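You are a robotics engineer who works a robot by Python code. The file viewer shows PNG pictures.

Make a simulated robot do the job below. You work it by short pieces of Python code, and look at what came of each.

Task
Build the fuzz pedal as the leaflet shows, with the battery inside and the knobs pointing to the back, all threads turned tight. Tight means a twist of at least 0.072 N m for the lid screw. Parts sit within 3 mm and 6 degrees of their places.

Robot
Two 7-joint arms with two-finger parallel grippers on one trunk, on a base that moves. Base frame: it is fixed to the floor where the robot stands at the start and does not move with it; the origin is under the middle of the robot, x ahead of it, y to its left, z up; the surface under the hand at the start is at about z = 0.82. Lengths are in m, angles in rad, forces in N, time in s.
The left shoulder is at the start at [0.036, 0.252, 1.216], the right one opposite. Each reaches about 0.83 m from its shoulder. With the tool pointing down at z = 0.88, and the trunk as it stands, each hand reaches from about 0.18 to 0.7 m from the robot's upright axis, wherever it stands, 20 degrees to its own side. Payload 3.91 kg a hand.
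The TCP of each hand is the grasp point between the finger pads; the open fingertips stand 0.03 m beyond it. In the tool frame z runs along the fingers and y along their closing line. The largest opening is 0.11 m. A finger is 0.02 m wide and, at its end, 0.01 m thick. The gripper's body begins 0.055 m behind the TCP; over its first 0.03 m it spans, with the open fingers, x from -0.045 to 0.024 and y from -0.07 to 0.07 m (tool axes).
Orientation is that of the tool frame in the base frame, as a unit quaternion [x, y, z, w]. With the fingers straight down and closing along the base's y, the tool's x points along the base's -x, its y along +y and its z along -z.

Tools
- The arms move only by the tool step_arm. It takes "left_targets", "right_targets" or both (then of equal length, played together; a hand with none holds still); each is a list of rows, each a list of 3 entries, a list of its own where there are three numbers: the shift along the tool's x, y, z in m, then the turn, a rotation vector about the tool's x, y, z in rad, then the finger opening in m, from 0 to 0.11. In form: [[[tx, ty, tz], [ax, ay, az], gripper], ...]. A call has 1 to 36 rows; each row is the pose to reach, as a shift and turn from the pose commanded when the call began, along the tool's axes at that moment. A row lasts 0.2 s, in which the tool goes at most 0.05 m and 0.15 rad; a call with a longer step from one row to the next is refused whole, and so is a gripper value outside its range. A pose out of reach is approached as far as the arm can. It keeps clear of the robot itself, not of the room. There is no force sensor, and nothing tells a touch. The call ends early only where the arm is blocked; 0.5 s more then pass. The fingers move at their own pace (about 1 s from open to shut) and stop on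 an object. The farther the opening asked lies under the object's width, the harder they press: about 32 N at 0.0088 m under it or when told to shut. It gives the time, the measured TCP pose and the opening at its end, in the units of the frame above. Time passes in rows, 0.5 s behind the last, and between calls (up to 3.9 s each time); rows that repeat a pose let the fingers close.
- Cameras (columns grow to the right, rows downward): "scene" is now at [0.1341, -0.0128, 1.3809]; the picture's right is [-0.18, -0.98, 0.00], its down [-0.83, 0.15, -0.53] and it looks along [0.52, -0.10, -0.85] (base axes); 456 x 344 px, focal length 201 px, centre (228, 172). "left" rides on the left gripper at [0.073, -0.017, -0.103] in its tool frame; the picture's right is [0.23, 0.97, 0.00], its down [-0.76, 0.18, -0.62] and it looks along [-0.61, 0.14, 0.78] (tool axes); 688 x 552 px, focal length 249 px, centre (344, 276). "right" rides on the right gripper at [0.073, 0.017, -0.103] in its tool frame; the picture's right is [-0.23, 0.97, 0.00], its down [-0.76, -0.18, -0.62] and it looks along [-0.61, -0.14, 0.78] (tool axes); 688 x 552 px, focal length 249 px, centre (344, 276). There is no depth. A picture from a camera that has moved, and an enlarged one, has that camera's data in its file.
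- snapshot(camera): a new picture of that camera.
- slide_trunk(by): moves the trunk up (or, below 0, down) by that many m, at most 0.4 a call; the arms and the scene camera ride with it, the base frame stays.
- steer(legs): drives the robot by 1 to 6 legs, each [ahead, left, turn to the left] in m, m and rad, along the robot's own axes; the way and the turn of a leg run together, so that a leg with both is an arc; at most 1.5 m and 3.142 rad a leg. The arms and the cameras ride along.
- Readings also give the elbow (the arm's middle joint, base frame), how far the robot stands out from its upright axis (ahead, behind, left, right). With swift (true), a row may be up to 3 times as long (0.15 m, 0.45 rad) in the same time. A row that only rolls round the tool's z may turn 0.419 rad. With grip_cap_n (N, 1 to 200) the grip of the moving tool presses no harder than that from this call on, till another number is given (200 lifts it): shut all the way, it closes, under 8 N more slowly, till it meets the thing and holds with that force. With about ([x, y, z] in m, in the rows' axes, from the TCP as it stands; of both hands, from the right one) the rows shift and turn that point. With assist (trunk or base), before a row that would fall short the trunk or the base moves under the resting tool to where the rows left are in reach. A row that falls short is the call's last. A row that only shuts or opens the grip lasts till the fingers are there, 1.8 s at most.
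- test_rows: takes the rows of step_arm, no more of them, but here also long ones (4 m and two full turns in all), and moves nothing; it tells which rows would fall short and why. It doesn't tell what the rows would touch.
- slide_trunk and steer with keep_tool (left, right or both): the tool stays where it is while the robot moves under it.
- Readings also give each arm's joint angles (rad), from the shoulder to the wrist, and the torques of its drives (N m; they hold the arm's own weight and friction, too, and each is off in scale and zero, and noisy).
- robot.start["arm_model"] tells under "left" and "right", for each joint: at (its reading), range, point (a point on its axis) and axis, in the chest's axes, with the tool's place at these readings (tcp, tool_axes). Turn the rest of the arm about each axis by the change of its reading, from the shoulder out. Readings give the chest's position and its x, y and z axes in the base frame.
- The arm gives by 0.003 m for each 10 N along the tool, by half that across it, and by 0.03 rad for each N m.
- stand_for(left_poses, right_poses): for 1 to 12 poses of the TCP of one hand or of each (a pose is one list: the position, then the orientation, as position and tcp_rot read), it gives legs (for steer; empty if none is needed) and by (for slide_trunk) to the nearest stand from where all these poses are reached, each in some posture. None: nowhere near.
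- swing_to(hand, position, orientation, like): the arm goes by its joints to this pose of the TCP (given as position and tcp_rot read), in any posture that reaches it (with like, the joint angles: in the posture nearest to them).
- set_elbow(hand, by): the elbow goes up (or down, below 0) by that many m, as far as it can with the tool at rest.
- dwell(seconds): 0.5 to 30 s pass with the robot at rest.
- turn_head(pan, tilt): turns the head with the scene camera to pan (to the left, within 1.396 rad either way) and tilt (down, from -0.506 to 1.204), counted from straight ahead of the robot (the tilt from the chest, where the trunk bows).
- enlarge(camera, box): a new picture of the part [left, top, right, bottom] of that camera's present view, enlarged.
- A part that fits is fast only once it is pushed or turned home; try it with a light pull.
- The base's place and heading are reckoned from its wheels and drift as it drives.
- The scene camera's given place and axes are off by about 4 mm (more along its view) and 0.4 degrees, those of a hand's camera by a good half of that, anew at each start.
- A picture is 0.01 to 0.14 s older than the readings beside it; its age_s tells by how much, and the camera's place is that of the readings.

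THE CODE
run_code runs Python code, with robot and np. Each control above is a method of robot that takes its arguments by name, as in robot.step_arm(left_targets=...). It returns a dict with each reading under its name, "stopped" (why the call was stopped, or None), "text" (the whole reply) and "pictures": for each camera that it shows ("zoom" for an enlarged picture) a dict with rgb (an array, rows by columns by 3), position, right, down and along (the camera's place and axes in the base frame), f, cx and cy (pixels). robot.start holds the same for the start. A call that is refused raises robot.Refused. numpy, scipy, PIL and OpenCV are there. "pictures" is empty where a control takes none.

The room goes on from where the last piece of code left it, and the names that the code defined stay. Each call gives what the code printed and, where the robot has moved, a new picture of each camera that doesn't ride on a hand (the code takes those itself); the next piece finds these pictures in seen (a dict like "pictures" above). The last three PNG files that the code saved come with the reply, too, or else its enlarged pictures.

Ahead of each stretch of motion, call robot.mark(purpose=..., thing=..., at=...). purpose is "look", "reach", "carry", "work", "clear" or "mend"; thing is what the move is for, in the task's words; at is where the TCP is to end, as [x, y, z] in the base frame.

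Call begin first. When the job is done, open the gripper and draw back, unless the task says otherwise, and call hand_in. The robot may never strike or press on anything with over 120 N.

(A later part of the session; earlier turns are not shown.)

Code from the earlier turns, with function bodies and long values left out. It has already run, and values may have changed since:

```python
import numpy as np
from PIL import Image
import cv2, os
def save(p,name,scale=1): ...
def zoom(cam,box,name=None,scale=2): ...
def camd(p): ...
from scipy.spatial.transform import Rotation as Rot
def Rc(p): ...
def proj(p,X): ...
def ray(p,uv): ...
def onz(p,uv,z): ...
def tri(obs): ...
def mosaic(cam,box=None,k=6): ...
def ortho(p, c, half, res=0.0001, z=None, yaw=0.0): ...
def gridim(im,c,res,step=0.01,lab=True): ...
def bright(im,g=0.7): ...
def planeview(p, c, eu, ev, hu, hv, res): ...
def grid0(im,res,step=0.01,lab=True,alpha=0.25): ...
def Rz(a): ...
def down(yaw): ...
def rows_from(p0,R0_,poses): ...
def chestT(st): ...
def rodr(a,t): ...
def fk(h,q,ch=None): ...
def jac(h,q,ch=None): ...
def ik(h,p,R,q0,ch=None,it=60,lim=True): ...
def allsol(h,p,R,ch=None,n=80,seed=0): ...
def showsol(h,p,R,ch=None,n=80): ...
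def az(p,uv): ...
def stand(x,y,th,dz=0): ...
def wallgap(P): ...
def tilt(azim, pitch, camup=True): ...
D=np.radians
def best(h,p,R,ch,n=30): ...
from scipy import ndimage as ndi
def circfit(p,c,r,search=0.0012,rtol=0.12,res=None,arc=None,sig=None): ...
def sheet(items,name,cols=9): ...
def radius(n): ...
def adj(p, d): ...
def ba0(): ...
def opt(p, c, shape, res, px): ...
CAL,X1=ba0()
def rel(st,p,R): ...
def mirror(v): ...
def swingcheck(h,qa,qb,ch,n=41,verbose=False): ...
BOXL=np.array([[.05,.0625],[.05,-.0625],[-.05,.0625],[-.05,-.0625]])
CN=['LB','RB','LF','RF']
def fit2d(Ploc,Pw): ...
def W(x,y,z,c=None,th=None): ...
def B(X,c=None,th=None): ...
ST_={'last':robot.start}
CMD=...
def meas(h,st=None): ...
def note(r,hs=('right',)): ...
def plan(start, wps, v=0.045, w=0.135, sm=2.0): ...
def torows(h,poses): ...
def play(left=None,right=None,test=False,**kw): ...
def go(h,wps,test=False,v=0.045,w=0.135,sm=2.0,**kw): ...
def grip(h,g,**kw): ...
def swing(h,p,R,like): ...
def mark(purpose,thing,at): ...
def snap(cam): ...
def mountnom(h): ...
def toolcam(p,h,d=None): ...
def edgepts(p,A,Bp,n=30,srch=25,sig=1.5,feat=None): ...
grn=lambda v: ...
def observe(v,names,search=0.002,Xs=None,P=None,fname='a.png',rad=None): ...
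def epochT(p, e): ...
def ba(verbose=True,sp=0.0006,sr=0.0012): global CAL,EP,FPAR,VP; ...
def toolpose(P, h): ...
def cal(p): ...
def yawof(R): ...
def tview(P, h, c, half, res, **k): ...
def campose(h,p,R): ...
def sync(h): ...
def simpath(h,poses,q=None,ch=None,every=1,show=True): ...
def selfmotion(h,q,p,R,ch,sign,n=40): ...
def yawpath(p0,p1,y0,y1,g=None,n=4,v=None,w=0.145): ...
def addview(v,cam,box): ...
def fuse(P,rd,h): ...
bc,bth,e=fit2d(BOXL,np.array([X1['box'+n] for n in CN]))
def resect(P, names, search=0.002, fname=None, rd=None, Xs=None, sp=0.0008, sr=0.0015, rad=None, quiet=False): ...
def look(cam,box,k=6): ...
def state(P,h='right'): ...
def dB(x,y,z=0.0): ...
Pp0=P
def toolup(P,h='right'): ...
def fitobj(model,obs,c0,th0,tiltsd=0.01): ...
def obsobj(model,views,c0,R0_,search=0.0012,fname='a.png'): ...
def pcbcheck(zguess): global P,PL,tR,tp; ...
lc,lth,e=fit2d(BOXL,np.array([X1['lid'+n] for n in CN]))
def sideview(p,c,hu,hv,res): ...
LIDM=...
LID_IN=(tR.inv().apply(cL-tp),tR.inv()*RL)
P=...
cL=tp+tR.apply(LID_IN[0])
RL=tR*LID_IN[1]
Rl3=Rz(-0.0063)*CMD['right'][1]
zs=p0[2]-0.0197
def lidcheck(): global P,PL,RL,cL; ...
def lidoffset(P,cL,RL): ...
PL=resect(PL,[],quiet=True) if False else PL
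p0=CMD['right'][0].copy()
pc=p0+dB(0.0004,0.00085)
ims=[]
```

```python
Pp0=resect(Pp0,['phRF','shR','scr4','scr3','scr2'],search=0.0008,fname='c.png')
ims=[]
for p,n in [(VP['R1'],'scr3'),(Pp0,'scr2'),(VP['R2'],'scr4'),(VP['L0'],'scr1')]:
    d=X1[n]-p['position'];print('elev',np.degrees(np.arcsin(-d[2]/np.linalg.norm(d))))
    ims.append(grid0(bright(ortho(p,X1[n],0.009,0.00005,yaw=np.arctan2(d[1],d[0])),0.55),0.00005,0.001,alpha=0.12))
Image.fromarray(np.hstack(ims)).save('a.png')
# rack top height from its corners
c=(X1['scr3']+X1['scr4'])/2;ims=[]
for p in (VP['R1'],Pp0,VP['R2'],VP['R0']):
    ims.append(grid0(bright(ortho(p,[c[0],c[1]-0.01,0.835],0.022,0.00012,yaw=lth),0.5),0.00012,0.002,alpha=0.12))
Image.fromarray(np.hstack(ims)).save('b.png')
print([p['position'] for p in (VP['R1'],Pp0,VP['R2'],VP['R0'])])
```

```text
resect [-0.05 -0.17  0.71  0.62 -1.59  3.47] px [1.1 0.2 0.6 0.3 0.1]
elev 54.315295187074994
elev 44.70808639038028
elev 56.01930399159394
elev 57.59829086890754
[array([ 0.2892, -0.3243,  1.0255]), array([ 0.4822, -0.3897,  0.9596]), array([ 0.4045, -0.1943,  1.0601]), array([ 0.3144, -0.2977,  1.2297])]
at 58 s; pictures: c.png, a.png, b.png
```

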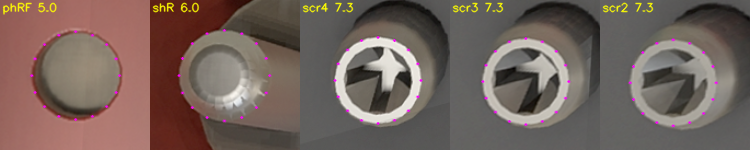

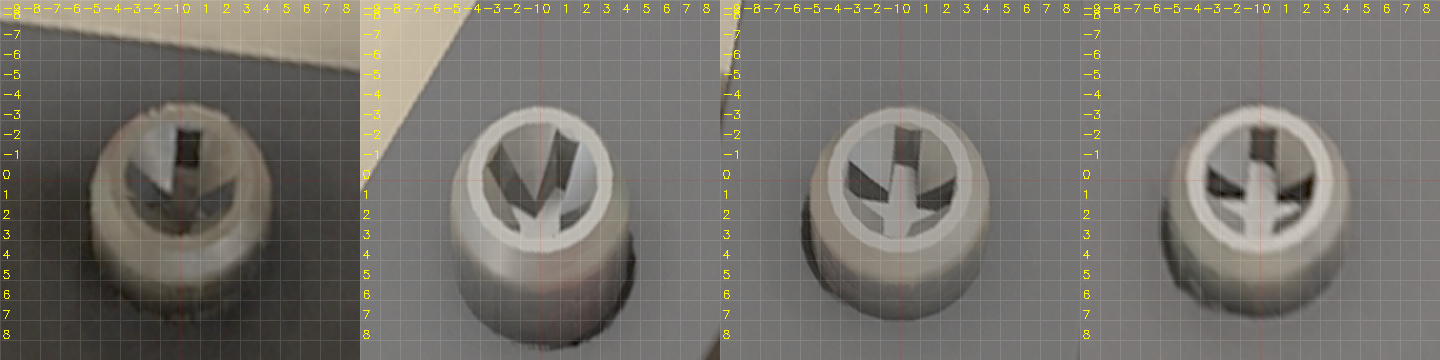

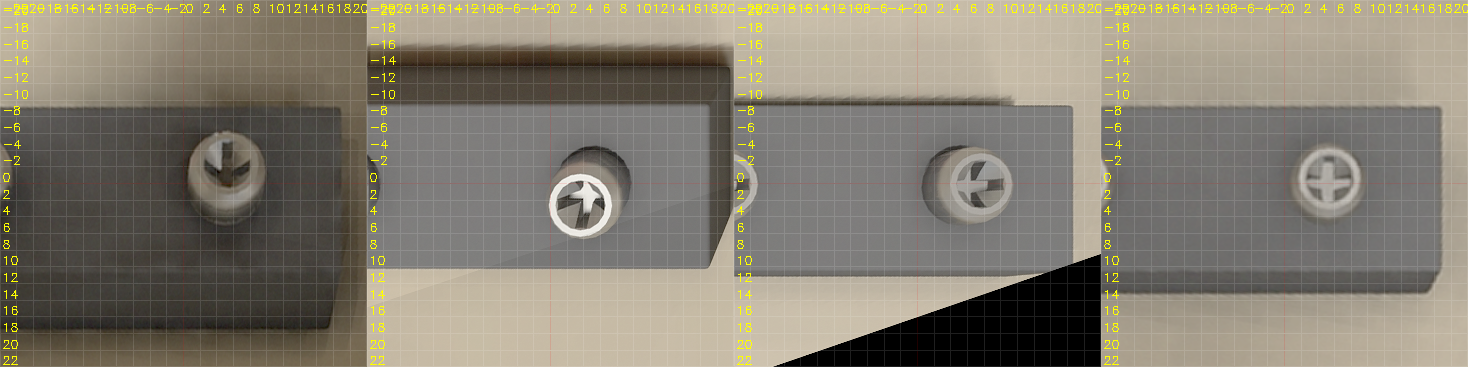

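```python
p0=CMD['right'][0].copy()
mark('clear','lid',[p0[0],p0[1],0.935])
ps0=[(p0+[0,0,0.0006],Rl3,0.023),(p0+[0,0,0.0006],Rl3,0.023)]
s1=X1['scr1'];pg=np.array([s1[0]-0.0003,s1[1]+0.0003,0.8657]);YG=D(205)
ps1=plan(ps0[-1],[([p0[0],p0[1],0.935],None,0.023,0.02)]+yawpath([p0[0],p0[1],0.935],[pg[0],pg[1],0.915],bth+np.pi/2,YG,g=0.017)+[([pg[0],pg[1],0.875],None,0.017,0.025),(pg,None,0.017,0.008)])
qq=simpath('right',ps1,every=5)
h=W(-0.05,-0.0625,0.91)
ps2=plan(ps1[-1],[([pg[0],pg[1],0.92],None,0)]+yawpath([pg[0],pg[1],0.92],h,YG,D(250)))
q2=simpath('right',ps2,q=qq[-1],every=5)
ps3=[(h,down(D(250)-a),0) for a in np.arange(1,15)*0.4];simpath('right',ps3,q=q2[-1],every=4)
play(right=ps0+ps1+ps2+ps3,test=True)
```

```text
[ 1.37  0.34 -1.27  1.62  1.1  -1.7   0.49] elb [ 0.44  -0.188  1.068] gap 0.501 err 0.0
[ 1.39  0.56 -1.28  1.89  1.2  -1.72  0.1 ] elb [ 0.458 -0.256  1.087] gap 0.567 err 0.0
[ 1.37  0.92 -1.33  2.17  1.24 -1.61 -0.66] elb [ 0.447 -0.373  1.114] gap 0.684 err 0.0
[ 1.33  1.31 -1.38  2.34  1.24 -1.43 -1.55] elb [ 0.394 -0.481  1.162] gap 0.798 err 0.0
[ 1.23  1.51 -1.48  2.31  1.15 -1.2  -2.18] elb [ 0.35  -0.526  1.189] gap 0.847 err 0.0
[ 1.21  1.5  -1.49  2.29  1.13 -1.18 -2.17] elb [ 0.353 -0.523  1.185] gap 0.845 err 0.0
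[ 1.23  1.51 -1.48  2.31  1.15 -1.2  -2.18] elb [ 0.35  -0.525  1.189] gap 0.847 err 0.0
[ 1.38  1.03 -1.41  2.28  1.21 -1.53 -2.2 ] elb [ 0.437 -0.406  1.127] gap 0.718 err 0.0
[ 1.47  0.51 -1.46  1.9   1.22 -1.6  -2.47] elb [ 0.463 -0.235  1.101] gap 0.545 err 0.0
[ 1.44  0.5  -1.42  1.9   1.19 -1.63 -2.08] elb [ 0.459 -0.236  1.092] gap 0.547 err 0.0
[ 1.27  0.47 -1.22  1.9   1.08 -1.78 -0.55] elb [ 0.439 -0.236  1.05 ] gap 0.549 err 0.0
[ 1.07  0.37 -0.98  1.9   0.9  -1.96  0.93] elb [ 0.402 -0.227  1.   ] gap 0.544 err 0.0
[ 1.03  0.34 -0.92  1.9   0.85 -2.01  2.49] elb [ 0.392 -0.223  0.988] gap 0.542 err 0.0
[ 1.03  0.34 -0.92  1.9   0.85 -2.01  2.89] elb [ 0.392 -0.223  0.988] gap 0.542 err 0.0
50 rows: every row is in reach
at 58 s; pictures: scene
```

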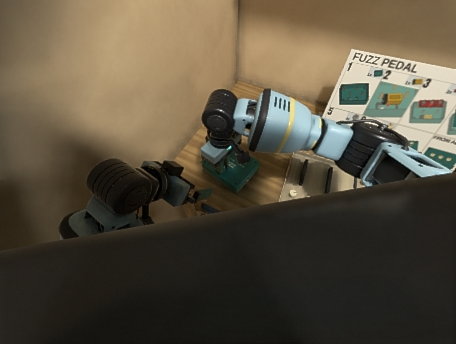

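```python
play(right=ps0)
mark('reach','lid screw',pg)
r=play(right=ps1)
P=look('right',[120,0,560,330]);save(P,'a.png',0.5)
P=resect(P,['scr1','scr2','scr3'],search=0.0025,fname='b.png');tp,tR=state(P)
print('screw top in tool',tR.inv().apply(X1['scr1']-tp)*1000,'tip z',tp[2]-0.03)
PL=look('left',[220,160,410,272]);Lv=dict(PL);Lv['rgb']=bright(PL['rgb'][::-1,::-1],0.6);save(Lv,'c.png',1.2)
```

```text
TEXT ["right joints allow a turn about the tool's z of: [2.793, -3.491]"]
t=58.7 right [0.4238 0.1201 0.8981] err mm [-1.   0.4 -0.1] mrad [-1.1  1.6  3.2] g 0.0227
   q [ 1.358  0.337 -1.279  1.621  1.096 -1.691  0.483] elbow [0.4381, -0.1866, 1.0639] tq [18.53, -0.39, 6.88, 2.79, -0.07, 0.15, -0.03]
TEXT ["right joints allow a turn about the tool's z of: [5.061, -0.698]"]
t=63.6 right [ 0.4254 -0.253   0.8673] err mm [-0.  -0.7  1.6] mrad [-0.  -0.   3.2] g 0.0168
   q [ 1.189  1.503 -1.47   2.297  1.131 -1.183 -2.178] elbow [0.3504, -0.5245, 1.1864] tq [6.95, 7.68, 5.36, 2.02, -0.14, 0.21, -0.07]
resect [-0.51 -1.56 -0.03  0.6  -0.26 -0.06] px [0.1 0.1 0. ]
tcp box [  89.48 -349.49  866.56] yaw -135.28 tilt [-0.2 -1.1] minus cmd [0.81 0.01 0.86]
screw top in tool [-0.5831  0.0418 27.5705] tip z 0.836563675064105
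at 64 s; pictures: scene, a.png, b.png, c.png
```

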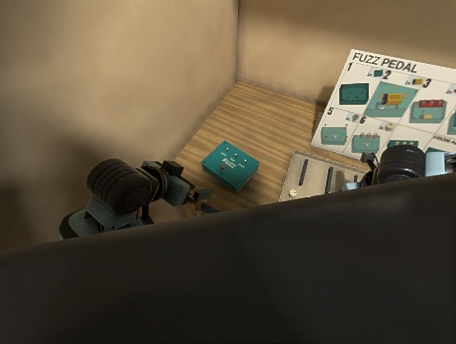

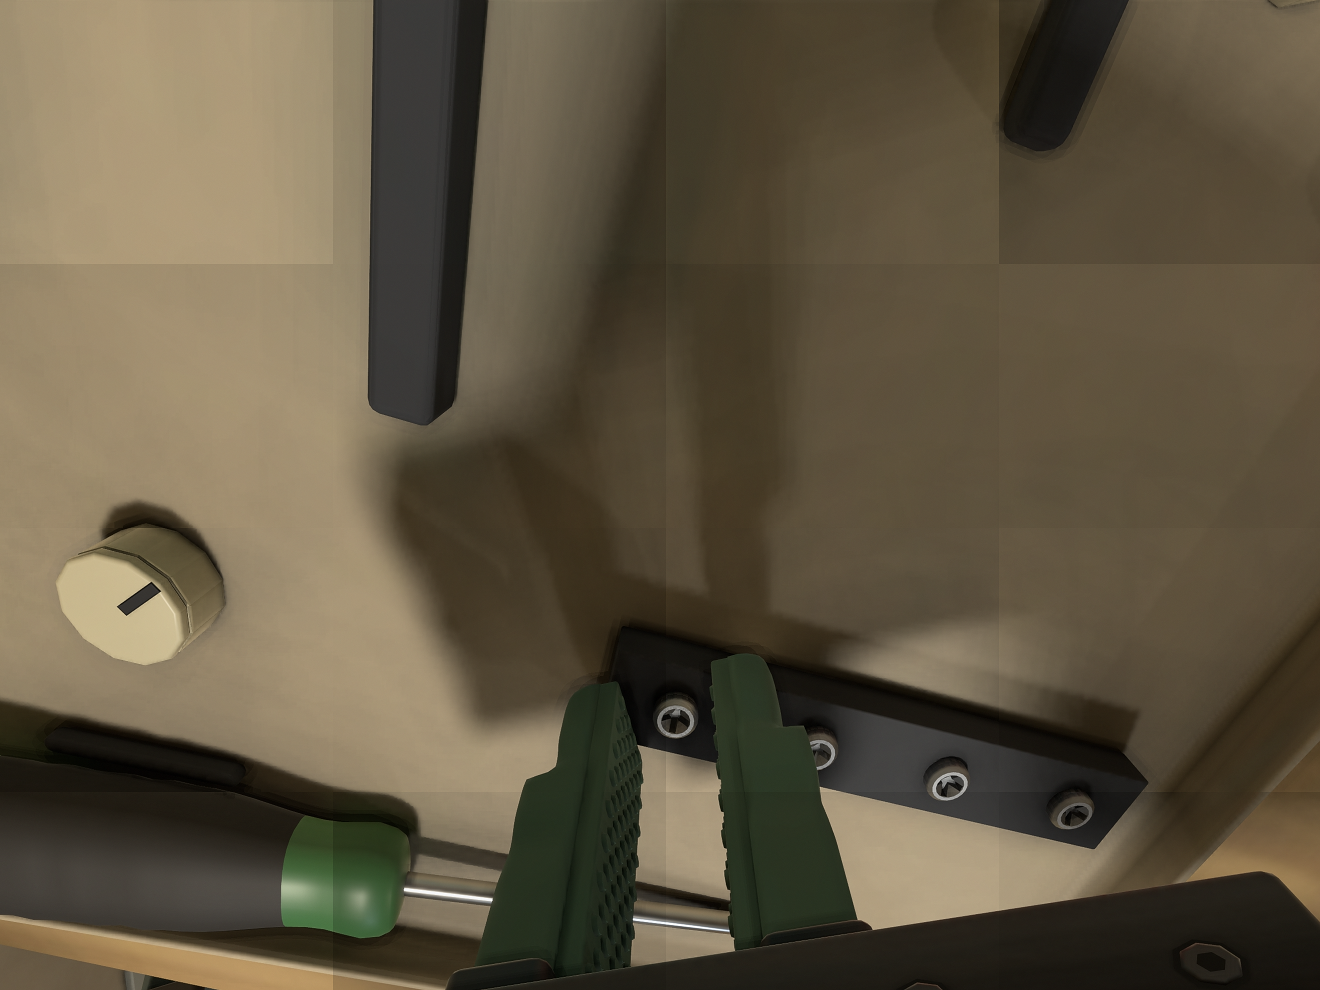

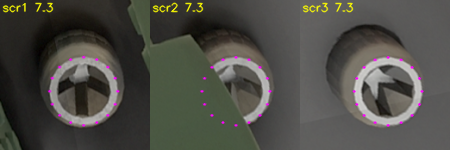

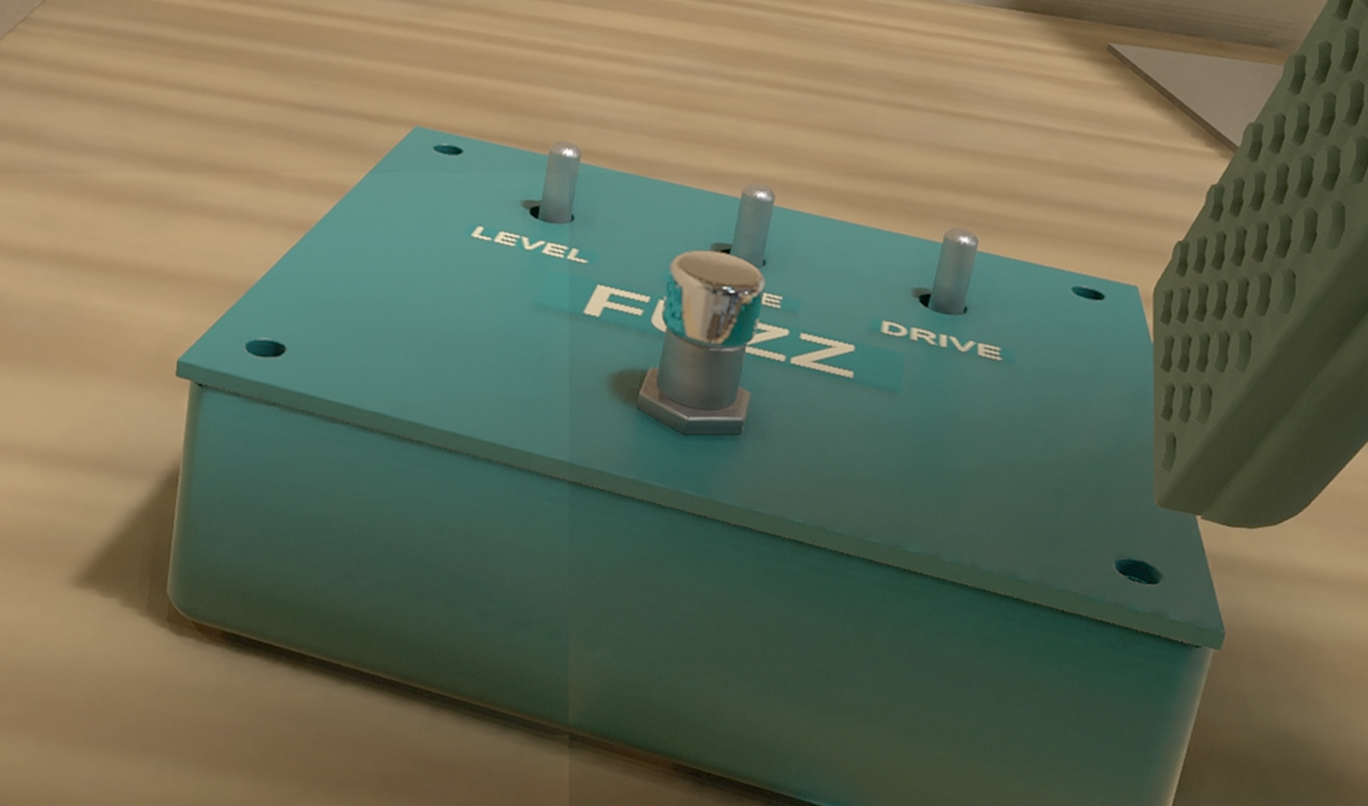

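```python
P=resect(P,['scr1','scr3','scr4','kn2'],search=0.001,fname='b.png');tp,tR=state(P)
print('screw top in tool',tR.inv().apply(X1['scr1']-tp)*1000,'tip z',tp[2]-0.03)
PSD2=P
# lid and shafts as the left camera sees them now
PLref=PL
```

```text
resect [-0.01  0.04 -0.06  0.04  0.11 -0.55] px [0.3 0.2 0.1 0.1]
tcp box [  89.49 -349.48  866.63] yaw -135.25 tilt [-0.2 -0.8] minus cmd [0.83 0.02 0.93]
screw top in tool [-0.5996  0.0462 27.6388] tip z 0.8366320789022086
at 64 s; pictures: b.png
```

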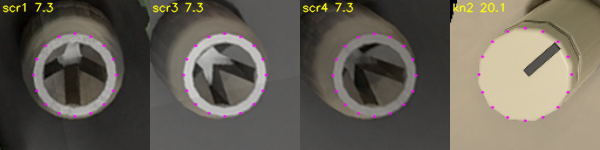

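```python
Rg=CMD['right'][1];pg2=CMD['right'][0]+Rg.apply([-0.0005,0,0.0011])
play(right=[(pg2,Rg,0.017),(pg2,Rg,0.0)])
mark('carry','lid screw',[pg2[0],pg2[1],0.885])
go('right',[([pg2[0],pg2[1],0.885],None,0.0,0.007)],sm=1.0)
def screwin(P,z0=0.0266,fname='b.png'):
    Q=toolup(P);X,rr,vis=circfit(Q,[0,0,-z0],0.00366,search=0.0015,rtol=0.05);sheet([('%.2f'%(rr*2000),vis)],fname);return X,rr
Ps=mosaic('right',[300,200,380,280]);Ps['rgb']=bright(Ps['rgb'],0.6);save(Ps,'a.png',2)
X,rr=screwin(Ps);print(X*1000,rr*2000)
```

```text
TEXT ["right joints allow a turn about the tool's z of: [5.061, -0.698]"]
t=64.2 right [ 0.4257 -0.2527  0.8653] err mm [ 0.7 -0.2  0.7] mrad [-0.4  2.   3.2] g 0.0076
   q [ 1.187  1.501 -1.47   2.295  1.129 -1.182 -2.178] elbow [0.3526, -0.5236, 1.1826] tq [7.2, 8.61, 5.28, 1.98, -0.02, 0.15, -0.04]
TEXT ["right joints allow a turn about the tool's z of: [5.061, -0.698]"]
t=65.3 right [ 0.4246 -0.2531  0.8859] err mm [-0.4 -0.6  0.9] mrad [-0.4  2.   3.2] g 0.0076
   q [ 1.211  1.529 -1.436  2.33   1.175 -1.22  -2.189] elbow [0.3471, -0.5286, 1.1936] tq [7.65, 7.92, 5.88, 2.02, 0.0, 0.05, -0.05]
[  0.5572  -0.0973 -26.6   ] 7.187243611265428
at 65 s; pictures: scene, a.png, b.png
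```

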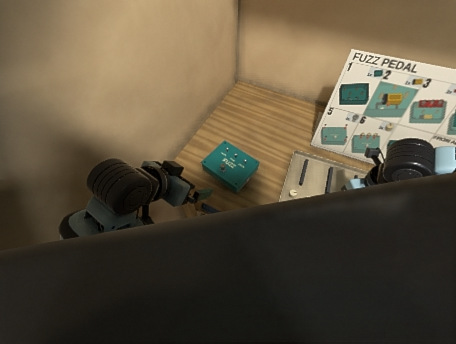

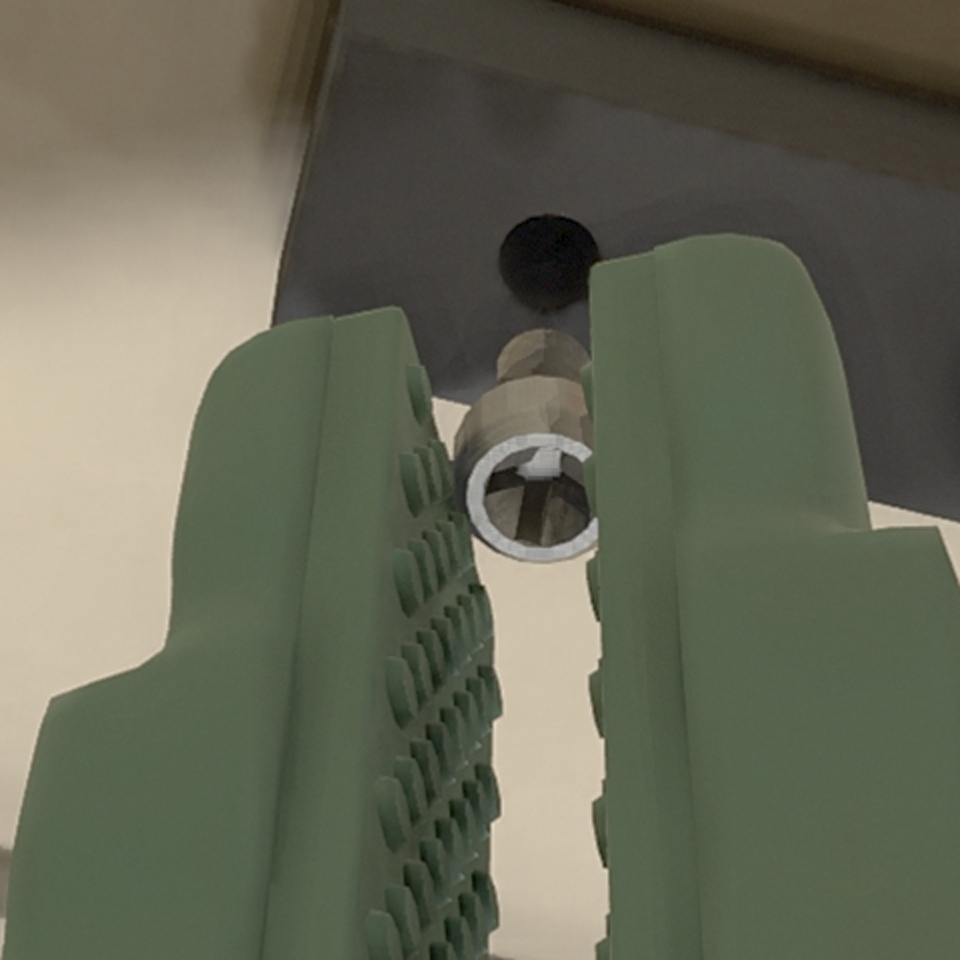

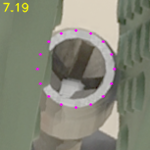

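```python
Q=toolup(Ps);Q['rgb']=Ps['rgb']
c=np.array([0.0004,0,-0.0266]);d=c-Q['position']
a=grid0(planeview(Q,c+[0,0,-0.006],np.array([d[1],-d[0],0])/np.hypot(d[0],d[1]),[0,0,-1],0.009,0.017,0.00003),0.00003,0.001,alpha=0.15)
b=grid0(ortho(Q,c+[-0.002,0,0],(0.017,0.009),0.00003),0.00003,0.001,alpha=0.15)
Image.fromarray(np.hstack([a,b])).save('a.png')
for L in (0.008,0.009,0.010,0.011):
    X,rr,vis=circfit(Q,c+[0,0,-0.004-L],0.0024,search=0.001,rtol=0.15,arc=(D(30),D(190)));print(L,X*1000,rr*2000)
```

```text
0.008 [  0.1529   0.2292 -38.6   ] 4.971283626398951
0.009 [  0.6823   0.1122 -39.6   ] 5.01177988215888
0.01 [  1.2013  -0.0019 -40.6   ] 5.0461133969344
0.011 [  1.7431  -0.1292 -41.6   ] 5.105741734587067
at 65 s; pictures: a.png
```

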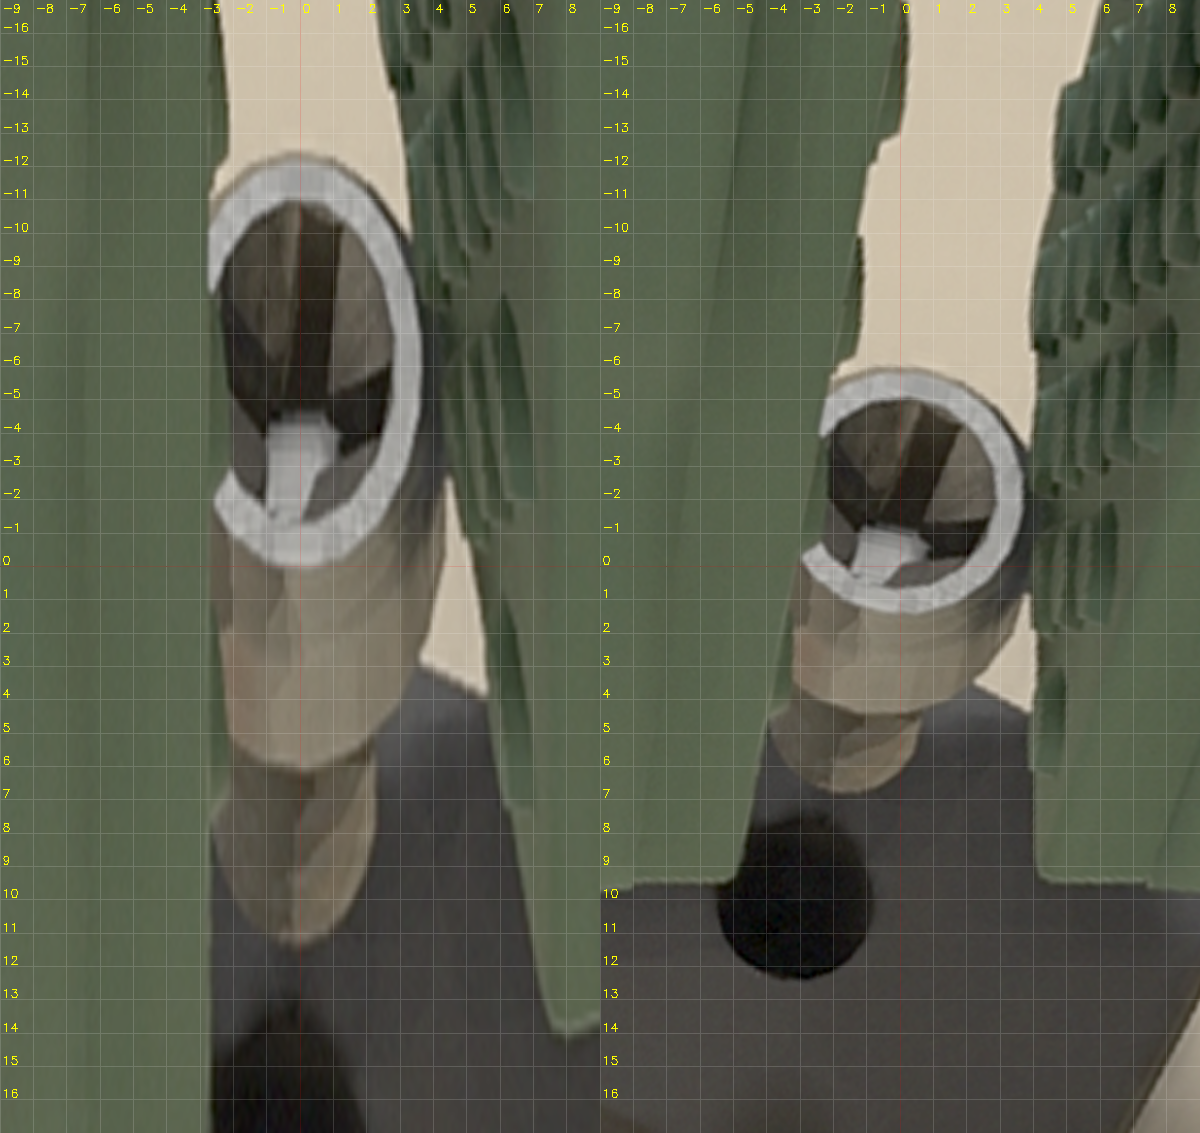

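```python
ZT=0.8636;YS=bth+1.5*np.pi+D(8)
hole={n:W(x-0.00025,y+0.0004,ZT) for n,(x,y) in zip(CN,BOXL)}
def carry_screw(n,intool,test=False):
    R=down(YS);tg=hole[n]+[0,0,0.004]-R.apply([intool[0],intool[1],0.0396])-np.array([0.0003,-0.0003,0.0003])
    p0=CMD['right'][0];y0=D(yawof(CMD['right'][1]))%(2*np.pi)
    ps=plan(CMD['right'],[([p0[0],p0[1]+0.01,0.925],None,0.0,0.03)]+yawpath([p0[0],p0[1]+0.01,0.925],[tg[0],tg[1],0.937],y0,YS)+[(tg,R,0.0,0.012)])
    t=play(right=ps,test=True)
    if test or 'every row' not in t: simpath('right',ps,every=4);return
    mark('carry','lid screw',tg);return play(right=ps)
def around(cam,X,half):
    p=snap(cam)
    if cam!='scene':p=fuse(p,meas(cam),cam)[0]
    u=proj(cal(p),X);return look(cam,[u[0]-half,u[1]-half,u[0]+half,u[1]+half])
def sideoverlay(p,c,hu=0.012,hv=0.014,res=0.00004,g=0.55): return grid0(bright(sideview(p,c,hu,hv,res),g),res,0.001,alpha=0.1)
def screwlook(n):
    global P,PL
    P=around('right',hole[n],42);PL=around('left',hole[n]+[0,0,0.005],30)
    a=grid0(bright(ortho(P,hole[n],(0.014,0.012),0.00004,yaw=bth),0.55),0.00004,0.001,alpha=0.1)
    Image.fromarray(np.hstack([a,sideoverlay(PL,hole[n]+[0,0,0.007])])).save('a.png')
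carry_screw('RF',[-0.0004,0.0]);screwlook('RF')
```

```text
13 rows: every row is in reach
TEXT ["right joints allow a turn about the tool's z of: [5.76, -0.349]"]
t=68.3 right [0.3894 0.0648 0.9075] err mm [-1.2 -1.2  0.6] mrad [-1.5 -1.3 -0.7] g 0.0076
   q [ 1.485  0.504 -1.485  1.904  1.222 -1.585 -2.604] elbow [0.4615, -0.2348, 1.1057] tq [16.91, 0.86, 7.23, 2.61, -0.14, 0.19, 0.05]
at 68 s; pictures: scene, a.png
```

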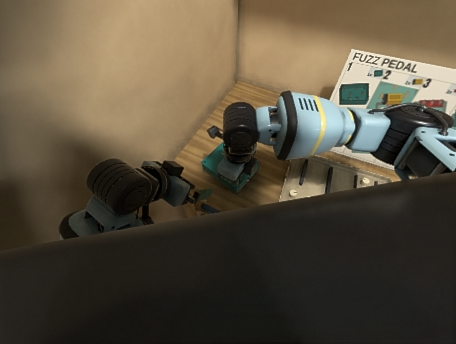

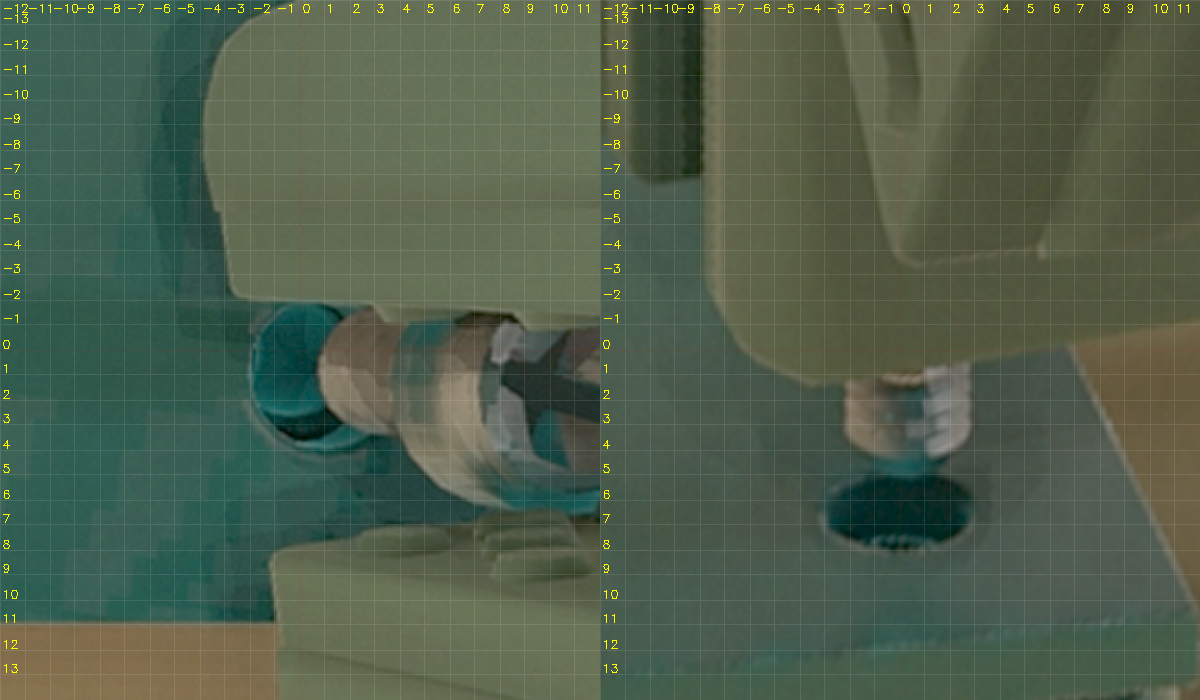

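```python
def hdir(p,X):
    d=np.array(X)-p['position'];d[2]=0;d/=np.linalg.norm(d);return d,np.array([d[1],-d[0],0])
def camarc(p,X,half=80):
    d,_=hdir(p,X);a=np.arctan2(d[0],d[1])   # ortho picture: right=-y, down=-x; arc that faces the camera
    return (a-D(half),a+D(half))
def vedges(p,c,w,zs,res=0.00002,srch=0.0015):
    # centre of an upright cylinder of width w, sideways, at heights zs above c
    im=sideview(p,np.array(c)+[0,0,np.mean(zs)],w/2+srch+0.001,(zs[1]-zs[0])/2,res);v=np.sqrt(im.astype(float)).mean(0)
    g=np.linalg.norm(ndi.gaussian_filter1d(v,4,axis=0,order=1),axis=1);m=len(g);u=(np.arange(m)+0.5-m/2)*res
    best=max(((np.sqrt(np.interp(x-ww/2,u,g))+np.sqrt(np.interp(x+ww/2,u,g)),x,ww) for x in np.arange(-srch,srch,res) for ww in w*np.linspace(0.96,1.05,7)))
    return best[1],best[2]
def screwoffset(n,zs=(0.0036,0.005),search=0.0018):
    H=hole[n];items=[]
    Hr,rr,v=circfit(P,H,0.00302,search=search,rtol=0.001,arc=tuple(np.array(camarc(P,H,70))+D(25)));items.append(('R hole %.2f'%(rr*2000),v))
    tp,tR=toolpose(P,'right');c=tp+tR.apply([-0.0004,0,0.0389])
    Sr,rr,v=circfit(P,c,0.0025,search=0.0008,rtol=0.02,arc=tuple(np.array(camarc(P,H,70))+D(15)));items.append(('R shank %.2f'%(rr*2000),v))
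    Hl,rr,v=circfit(PL,H,0.00302,search=0.003,rtol=0.03);items.append(('L hole %.2f'%(rr*2000),v))
    u,w=vedges(PL,Hl,0.005,zs)
    nR=hdir(P,H)[1];nL=hdir(PL,H)[1];b=(Sr-Hr)@nR
    d=np.linalg.solve(np.array([nR[:2],nL[:2]]),[b,u])
    print('right lateral %.2f left lateral %.2f (w %.2f)'%(b*1000,u*1000,w*1000),'offset box',(Rz(-bth).apply(np.r_[d,0])*1000).round(2),'right alone',(Rz(-bth).apply(Sr-Hr)*1000).round(2))
    sheet(items,'b.png');return np.r_[d,0]
d=screwoffset('RF')
```

```text
right lateral -0.30 left lateral 0.32 (w 5.03) offset box [ 0.27 -0.38  0.  ] right alone [0.32 0.3  5.2 ]
at 68 s; pictures: b.png
```

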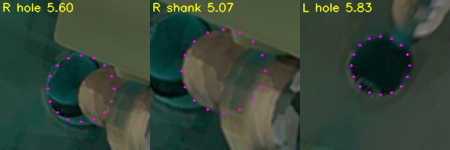

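```python
def circfit_fixed(p,c,r,search=0.0012,arc=None):
    res=r/40;half=r*1.5+search;im=ortho(p,c,half,res);n=im.shape[0];g=np.sqrt(im.astype(np.float32)/255)
    s=max(1.0,0.6*np.linalg.norm(np.array(c)-p['position'])/p['f']/res)
    gx=np.stack([ndi.gaussian_filter(g[...,k],s,order=(0,1)) for k in range(3)],-1);gy=np.stack([ndi.gaussian_filter(g[...,k],s,order=(1,0)) for k in range(3)],-1)
    a=np.linspace(0,2*np.pi,72,endpoint=False) if arc is None else np.linspace(arc[0],arc[1],60);ca,sa=np.cos(a),np.sin(a)
    o=np.arange(-search/res,search/res+0.1,0.5)+n/2-0.5;U,Vv=[t.ravel() for t in np.meshgrid(o,o)]
    sc=[]
    for i in range(0,len(U),20000):
        x=(U[i:i+20000,None]+r/res*ca).astype(np.float32);y=(Vv[i:i+20000,None]+r/res*sa).astype(np.float32)
        sc.append(np.sqrt(np.linalg.norm(cv2.remap(gx,x,y,1)*ca[:,None]+cv2.remap(gy,x,y,1)*sa[:,None],axis=-1)).mean(1))
    i=np.concatenate(sc).argmax();x=[U[i],Vv[i],r/res]
    X=np.array([c[0]-(x[1]+0.5-n/2)*res,c[1]-(x[0]+0.5-n/2)*res,c[2]])
    vis=cv2.resize(bright(im,0.55),(250,250),interpolation=cv2.INTER_CUBIC);f=250/n
    for t in np.linspace(0,2*np.pi,24,endpoint=False):cv2.circle(vis,(int(((x[0]+.5+x[2]*np.cos(t))*f-.5)*16),int(((x[1]+.5+x[2]*np.sin(t))*f-.5)*16)),14,(255,0,255),-1,cv2.LINE_AA,4)
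    return X,r,vis
p0=CMD['right'][0].copy();Rs=CMD['right'][1];zh=p0[2];tq0=ST_['last']['right_joint torques']
mark('carry','lid screw',p0-[0,0,0.008])
go('right',[(p0-[0,0,0.0095],None,0.0,0.0025)],sm=1.0)
PLa=PL;screwlook('RF');print(state(P)[0])
```

```text
TEXT ["right joints allow a turn about the tool's z of: [5.76, -0.349]"]
t=69.6 right [0.3906 0.0655 0.8985] err mm [ 0.  -0.5  1.1] mrad [-1.3  1.5 -0.7] g 0.0076
   q [ 1.471  0.504 -1.494  1.894  1.206 -1.571 -2.609] elbow [0.4621, -0.234, 1.0991] tq [16.38, 0.3, 6.69, 2.15, 0.04, 0.21, 0.01]
tcp box [-49.82 -61.74 897.85] yaw -82.15 tilt [-0.4 -2.3] minus cmd [ 0.74 -0.5   0.45]
[0.3913 0.0655 0.8978]
at 70 s; pictures: scene, a.png
```

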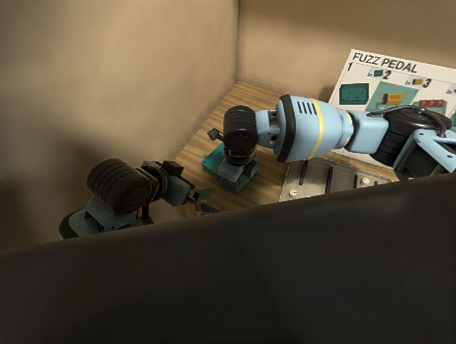

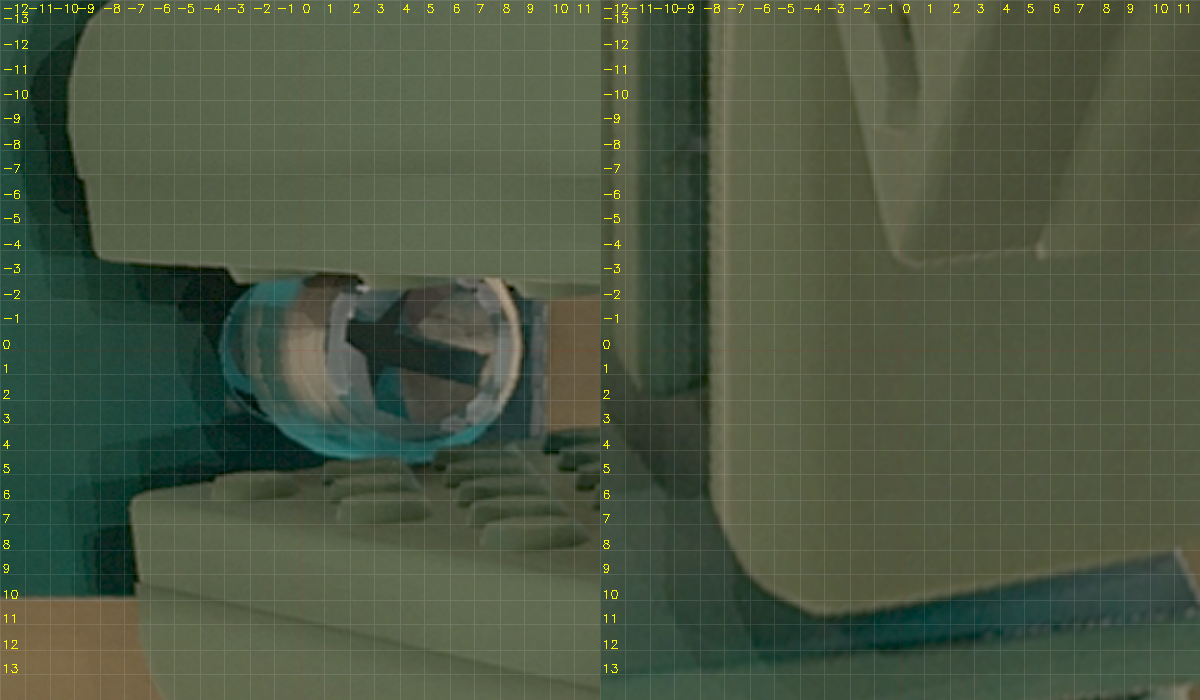

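```python
def fingerz(p,c):
    im=sideview(p,c,0.012,0.014,0.00004);return im
def roll(h,ang,pt=(0,0,0),g=None,step=0.40,ease=True,**kw):
    # turn about the tool's z through pt (tool axes); ang>0 is clockwise seen from above when the tool points down
    p0,R0_,g0=CMD[h];g=g0 if g is None else g;pt=np.array(pt,float)
    n=int(np.ceil(abs(ang)/step+(1 if ease else 0)-1e-9));w=np.ones(n)
    if ease and n>2:w[0]=w[-1]=0.5
    A=np.cumsum(w)/w.sum()*ang
    r=robot.step_arm(**{h+'_targets':[[[0.0,0.0,0.0],[0.0,0.0,float(a)],float(g)] for a in A]},**({'about':[float(x) for x in pt]} if np.abs(pt).max()>0 else {}),**kw)
    R1_=R0_*Rot.from_rotvec([0,0,ang]);CMD[h]=[p0+R0_.apply(pt)-R1_.apply(pt),R1_,g];note(r,(h,))
    if r.get('stopped') or 'short' in r['text']:print(r['text'])
    return r
p1=CMD['right'][0].copy()
mark('work','lid screw',p1-[0,0,0.001])
play(right=[(p1-[0,0,0.002],Rs,0.0)])
screwlook('RF');os.replace('a.png','b.png')
play(right=[(CMD['right'][0],Rs*Rot.from_rotvec([0,0,a]),0.0) for a in np.arange(1,14)*0.41],test=True)
```

```text
TEXT ["right joints allow a turn about the tool's z of: [5.934, -0.349]"]
t=70.0 right [0.3906 0.0655 0.8984] err mm [ 0.  -0.5  3. ] mrad [-4.4 -1.  -0.7] g 0.0076
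   q [ 1.471  0.503 -1.494  1.89   1.206 -1.571 -2.609] elbow [0.4621, -0.234, 1.0991] tq [15.5, -0.32, 5.86, 1.42, 0.02, 0.66, -0.11]
13 rows: every row is in reach
at 70 s; pictures: scene, b.png
```

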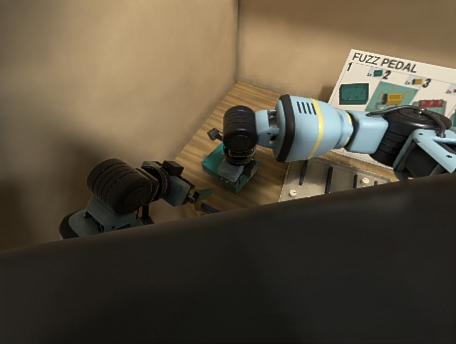

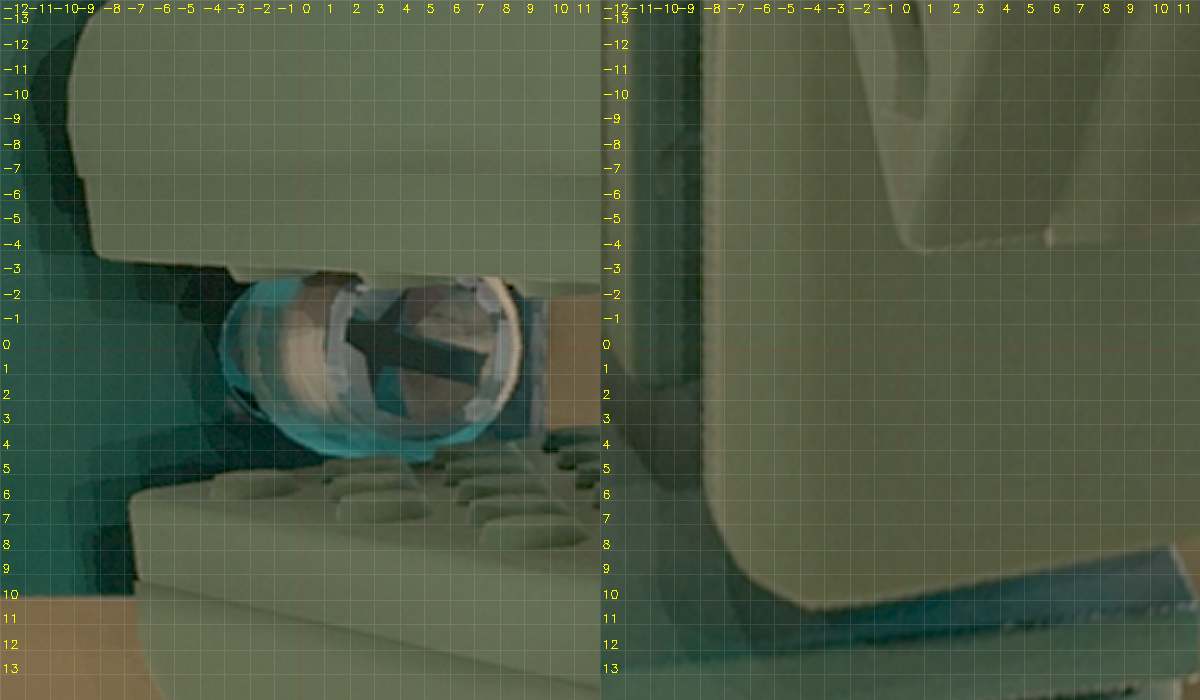

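```python
r=roll('right',5.4,pt=(-0.0004,0,0))
screwlook('RF');state(P)
PLw=look('left',[220,160,410,272]);Lv=dict(PLw);Lv['rgb']=bright(PLw['rgb'][::-1,::-1],0.6);save(Lv,'c.png',1.2)
```

```text
TEXT ["right joints allow a turn about the tool's z of: [0.524, -5.76]"]
t=73.4 right [0.3908 0.0647 0.8968] err mm [ 0.6 -1.2  1.4] mrad [-1.8  0.9  2.4] g 0.0076
   q [ 1.154  0.426 -1.115  1.89   0.981 -1.848  2.639] elbow [0.4196, -0.2344, 1.0218] tq [14.35, -0.11, 5.25, 2.97, -0.1, 0.5, -0.04]
tcp box [-49.85 -62.21 897.4 ] yaw -31.34 tilt [-1.5 -4.2] minus cmd [ 0.89 -0.84  2.  ]
at 73 s; pictures: scene, a.png, c.png
```

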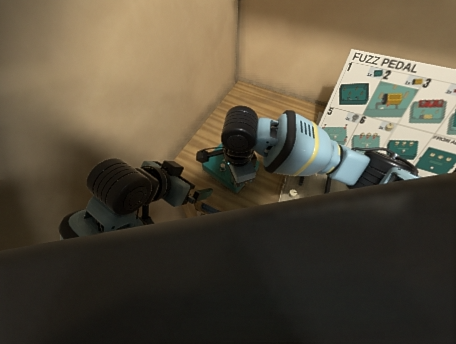

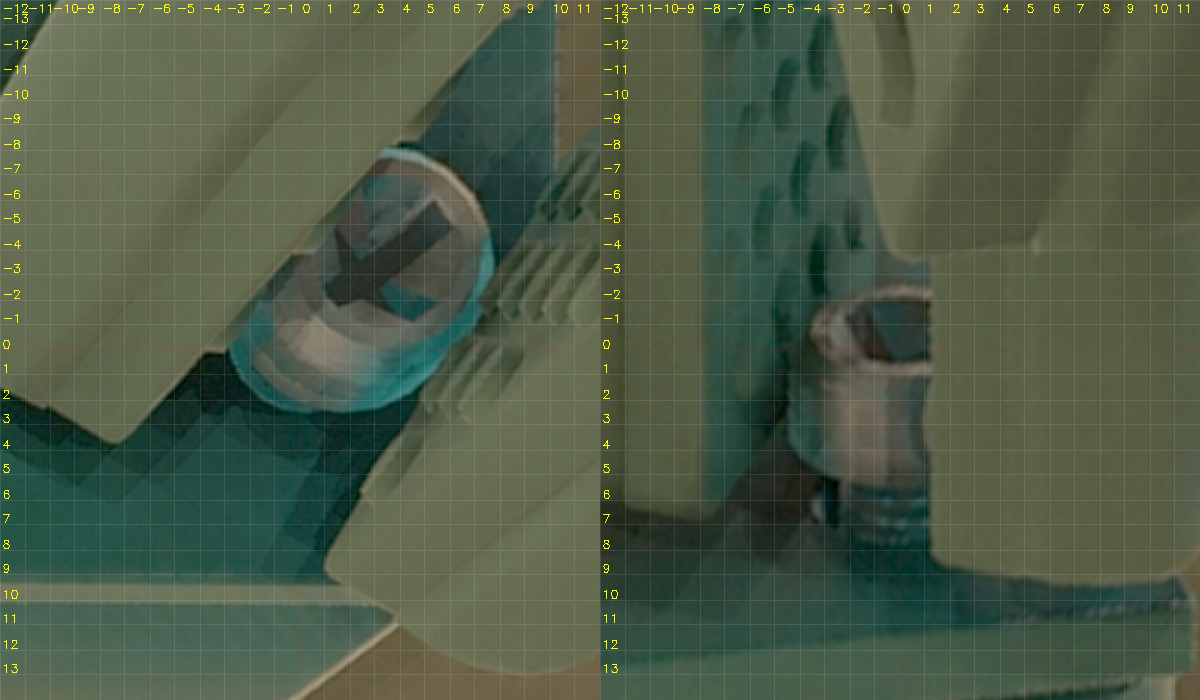

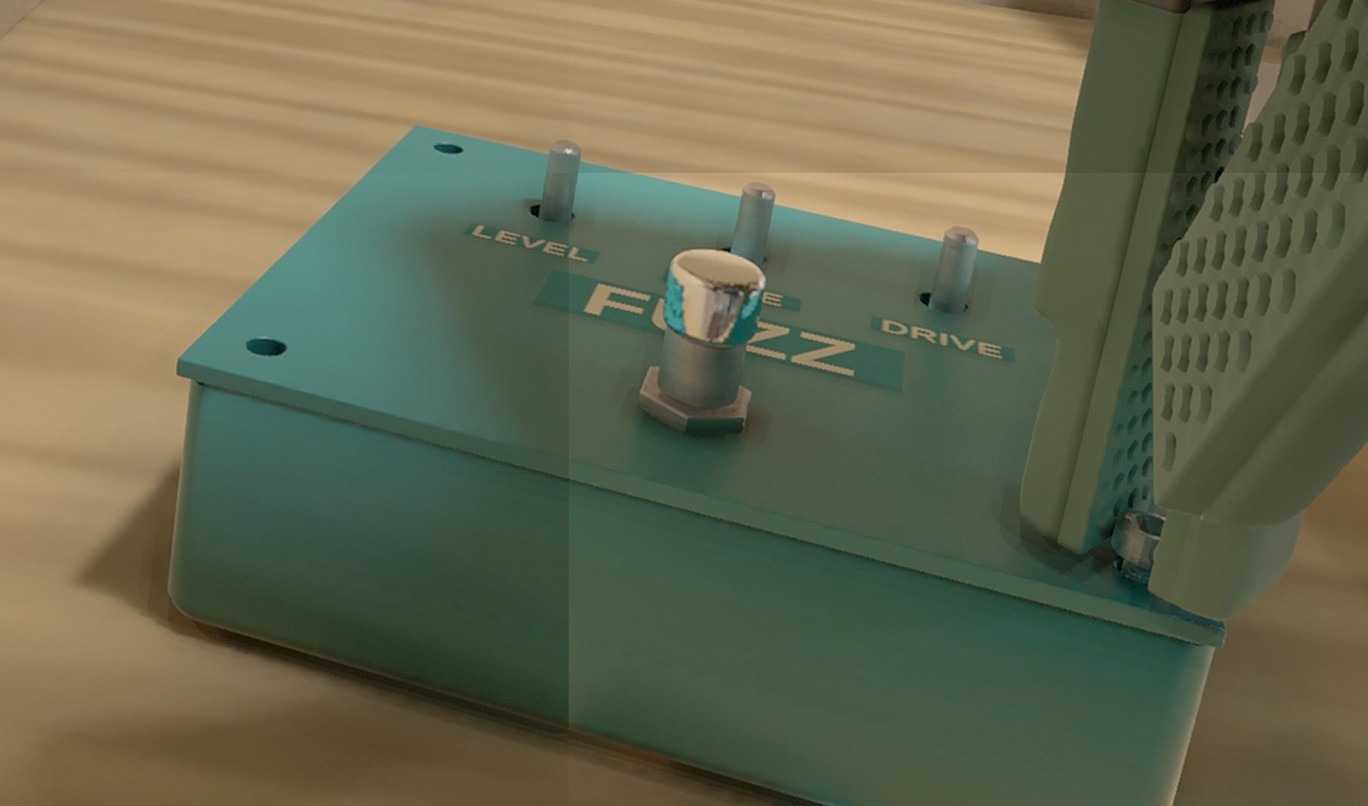

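```python
def curyaw(q7=None):
    # unwrapped tool yaw that matches the last joint's present reading
    y=D(yawof(CMD['right'][1]));q7=ST_['last']['right_joint angles'][6];ref=D(100)-q7
    return y+2*np.pi*np.round((ref-y)/(2*np.pi))
def fetch_screw(s,dz):
    p0,R0_,_=CMD['right'];y0=curyaw()
    pg=np.array([X1[s][0]-0.0008,X1[s][1]-0.0001,0.8648])
    ps0=[(p0+[0,0,dz],R0_,0.017),(p0+[0,0,dz],R0_,0.017)]
    ps1=plan(ps0[-1],[([p0[0],p0[1],0.93],None,0.017,0.02)]+yawpath([p0[0],p0[1],0.93],[pg[0],pg[1],0.915],y0,YG,g=0.017,w=0.28)+[([pg[0],pg[1],0.875],None,0.017,0.02),(pg,None,0.017,0.007)])
    qq=simpath('right',ps1,every=6);t=play(right=ps0+ps1,test=True)
    if 'every row' not in t:return
    mark('clear','lid screw',[p0[0],p0[1],0.93]);play(right=ps0)
    mark('reach','lid screw',pg);play(right=ps1,swift=True)
def picklook(s,others):
    global P
    P=look('right',[60,0,600,330]);P=resect(P,[s]+others,search=0.0025,fname='b.png');tp,tR=state(P)
    v=tR.inv().apply(X1[s]-tp);print('screw top in tool',v*1000,'tip z',tp[2]-0.03);save(P,'a.png',0.35);return v
fetch_screw('scr2',0.0017);v=picklook('scr2',['scr4','kn3'])
```

```text
[ 1.16  0.42 -1.11  1.89  0.98 -1.86  2.64] elb [ 0.42  -0.233  1.022] gap 0.548 err 0.0
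[ 1.25  0.74 -1.19  2.15  1.16 -1.76  1.56] elb [ 0.443 -0.325  1.071] gap 0.637 err 0.0
[ 1.28  1.2  -1.31  2.35  1.22 -1.51 -0.21] elb [ 0.409 -0.456  1.14 ] gap 0.771 err 0.0
[ 1.24  1.63 -1.4   2.38  1.25 -1.23 -2.12] elb [ 0.326 -0.544  1.214] gap 0.868 err 0.0
[ 1.16  1.59 -1.48  2.3   1.14 -1.11 -2.25] elb [ 0.333 -0.538  1.202] gap 0.862 err 0.0
26 rows: every row is in reach
TEXT ["right joints allow a turn about the tool's z of: [0.524, -5.76]"]
t=73.9 right [0.389  0.0651 0.8973] err mm [-1.2 -0.8  0.2] mrad [-3.6  1.7  2.4] g 0.0165
   q [ 1.155  0.422 -1.115  1.888  0.979 -1.85   2.642] elbow [0.4209, -0.2313, 1.0209] tq [15.95, 0.01, 6.52, 3.78, -0.03, 0.24, -0.07]
TEXT ["right joints allow a turn about the tool's z of: [5.236, -0.698]"]
t=78.9 right [ 0.4242 -0.2835  0.8661] err mm [ 0.8 -0.9  1.3] mrad [ 0.7  6.3 -3.1] g 0.0165
   q [ 1.166  1.595 -1.48   2.293  1.152 -1.114 -2.255] elbow [0.3337, -0.5372, 1.2032] tq [5.91, 8.74, 5.4, 1.66, -0.06, 0.07, -0.09]
resect [  3.59  -0.57   2.75   2.01 -20.58   7.88] px [16.4  2.2  0.7]
tcp box [  98.22 -380.51  863.44] yaw -136.72 tilt [-6.6 11.4] minus cmd [ 0.69 -1.79 -1.36]
screw top in tool [ 0.8957 -1.3706 24.463 ] tip z 0.833442694150521
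at 79 s; pictures: scene, b.png, a.png
```

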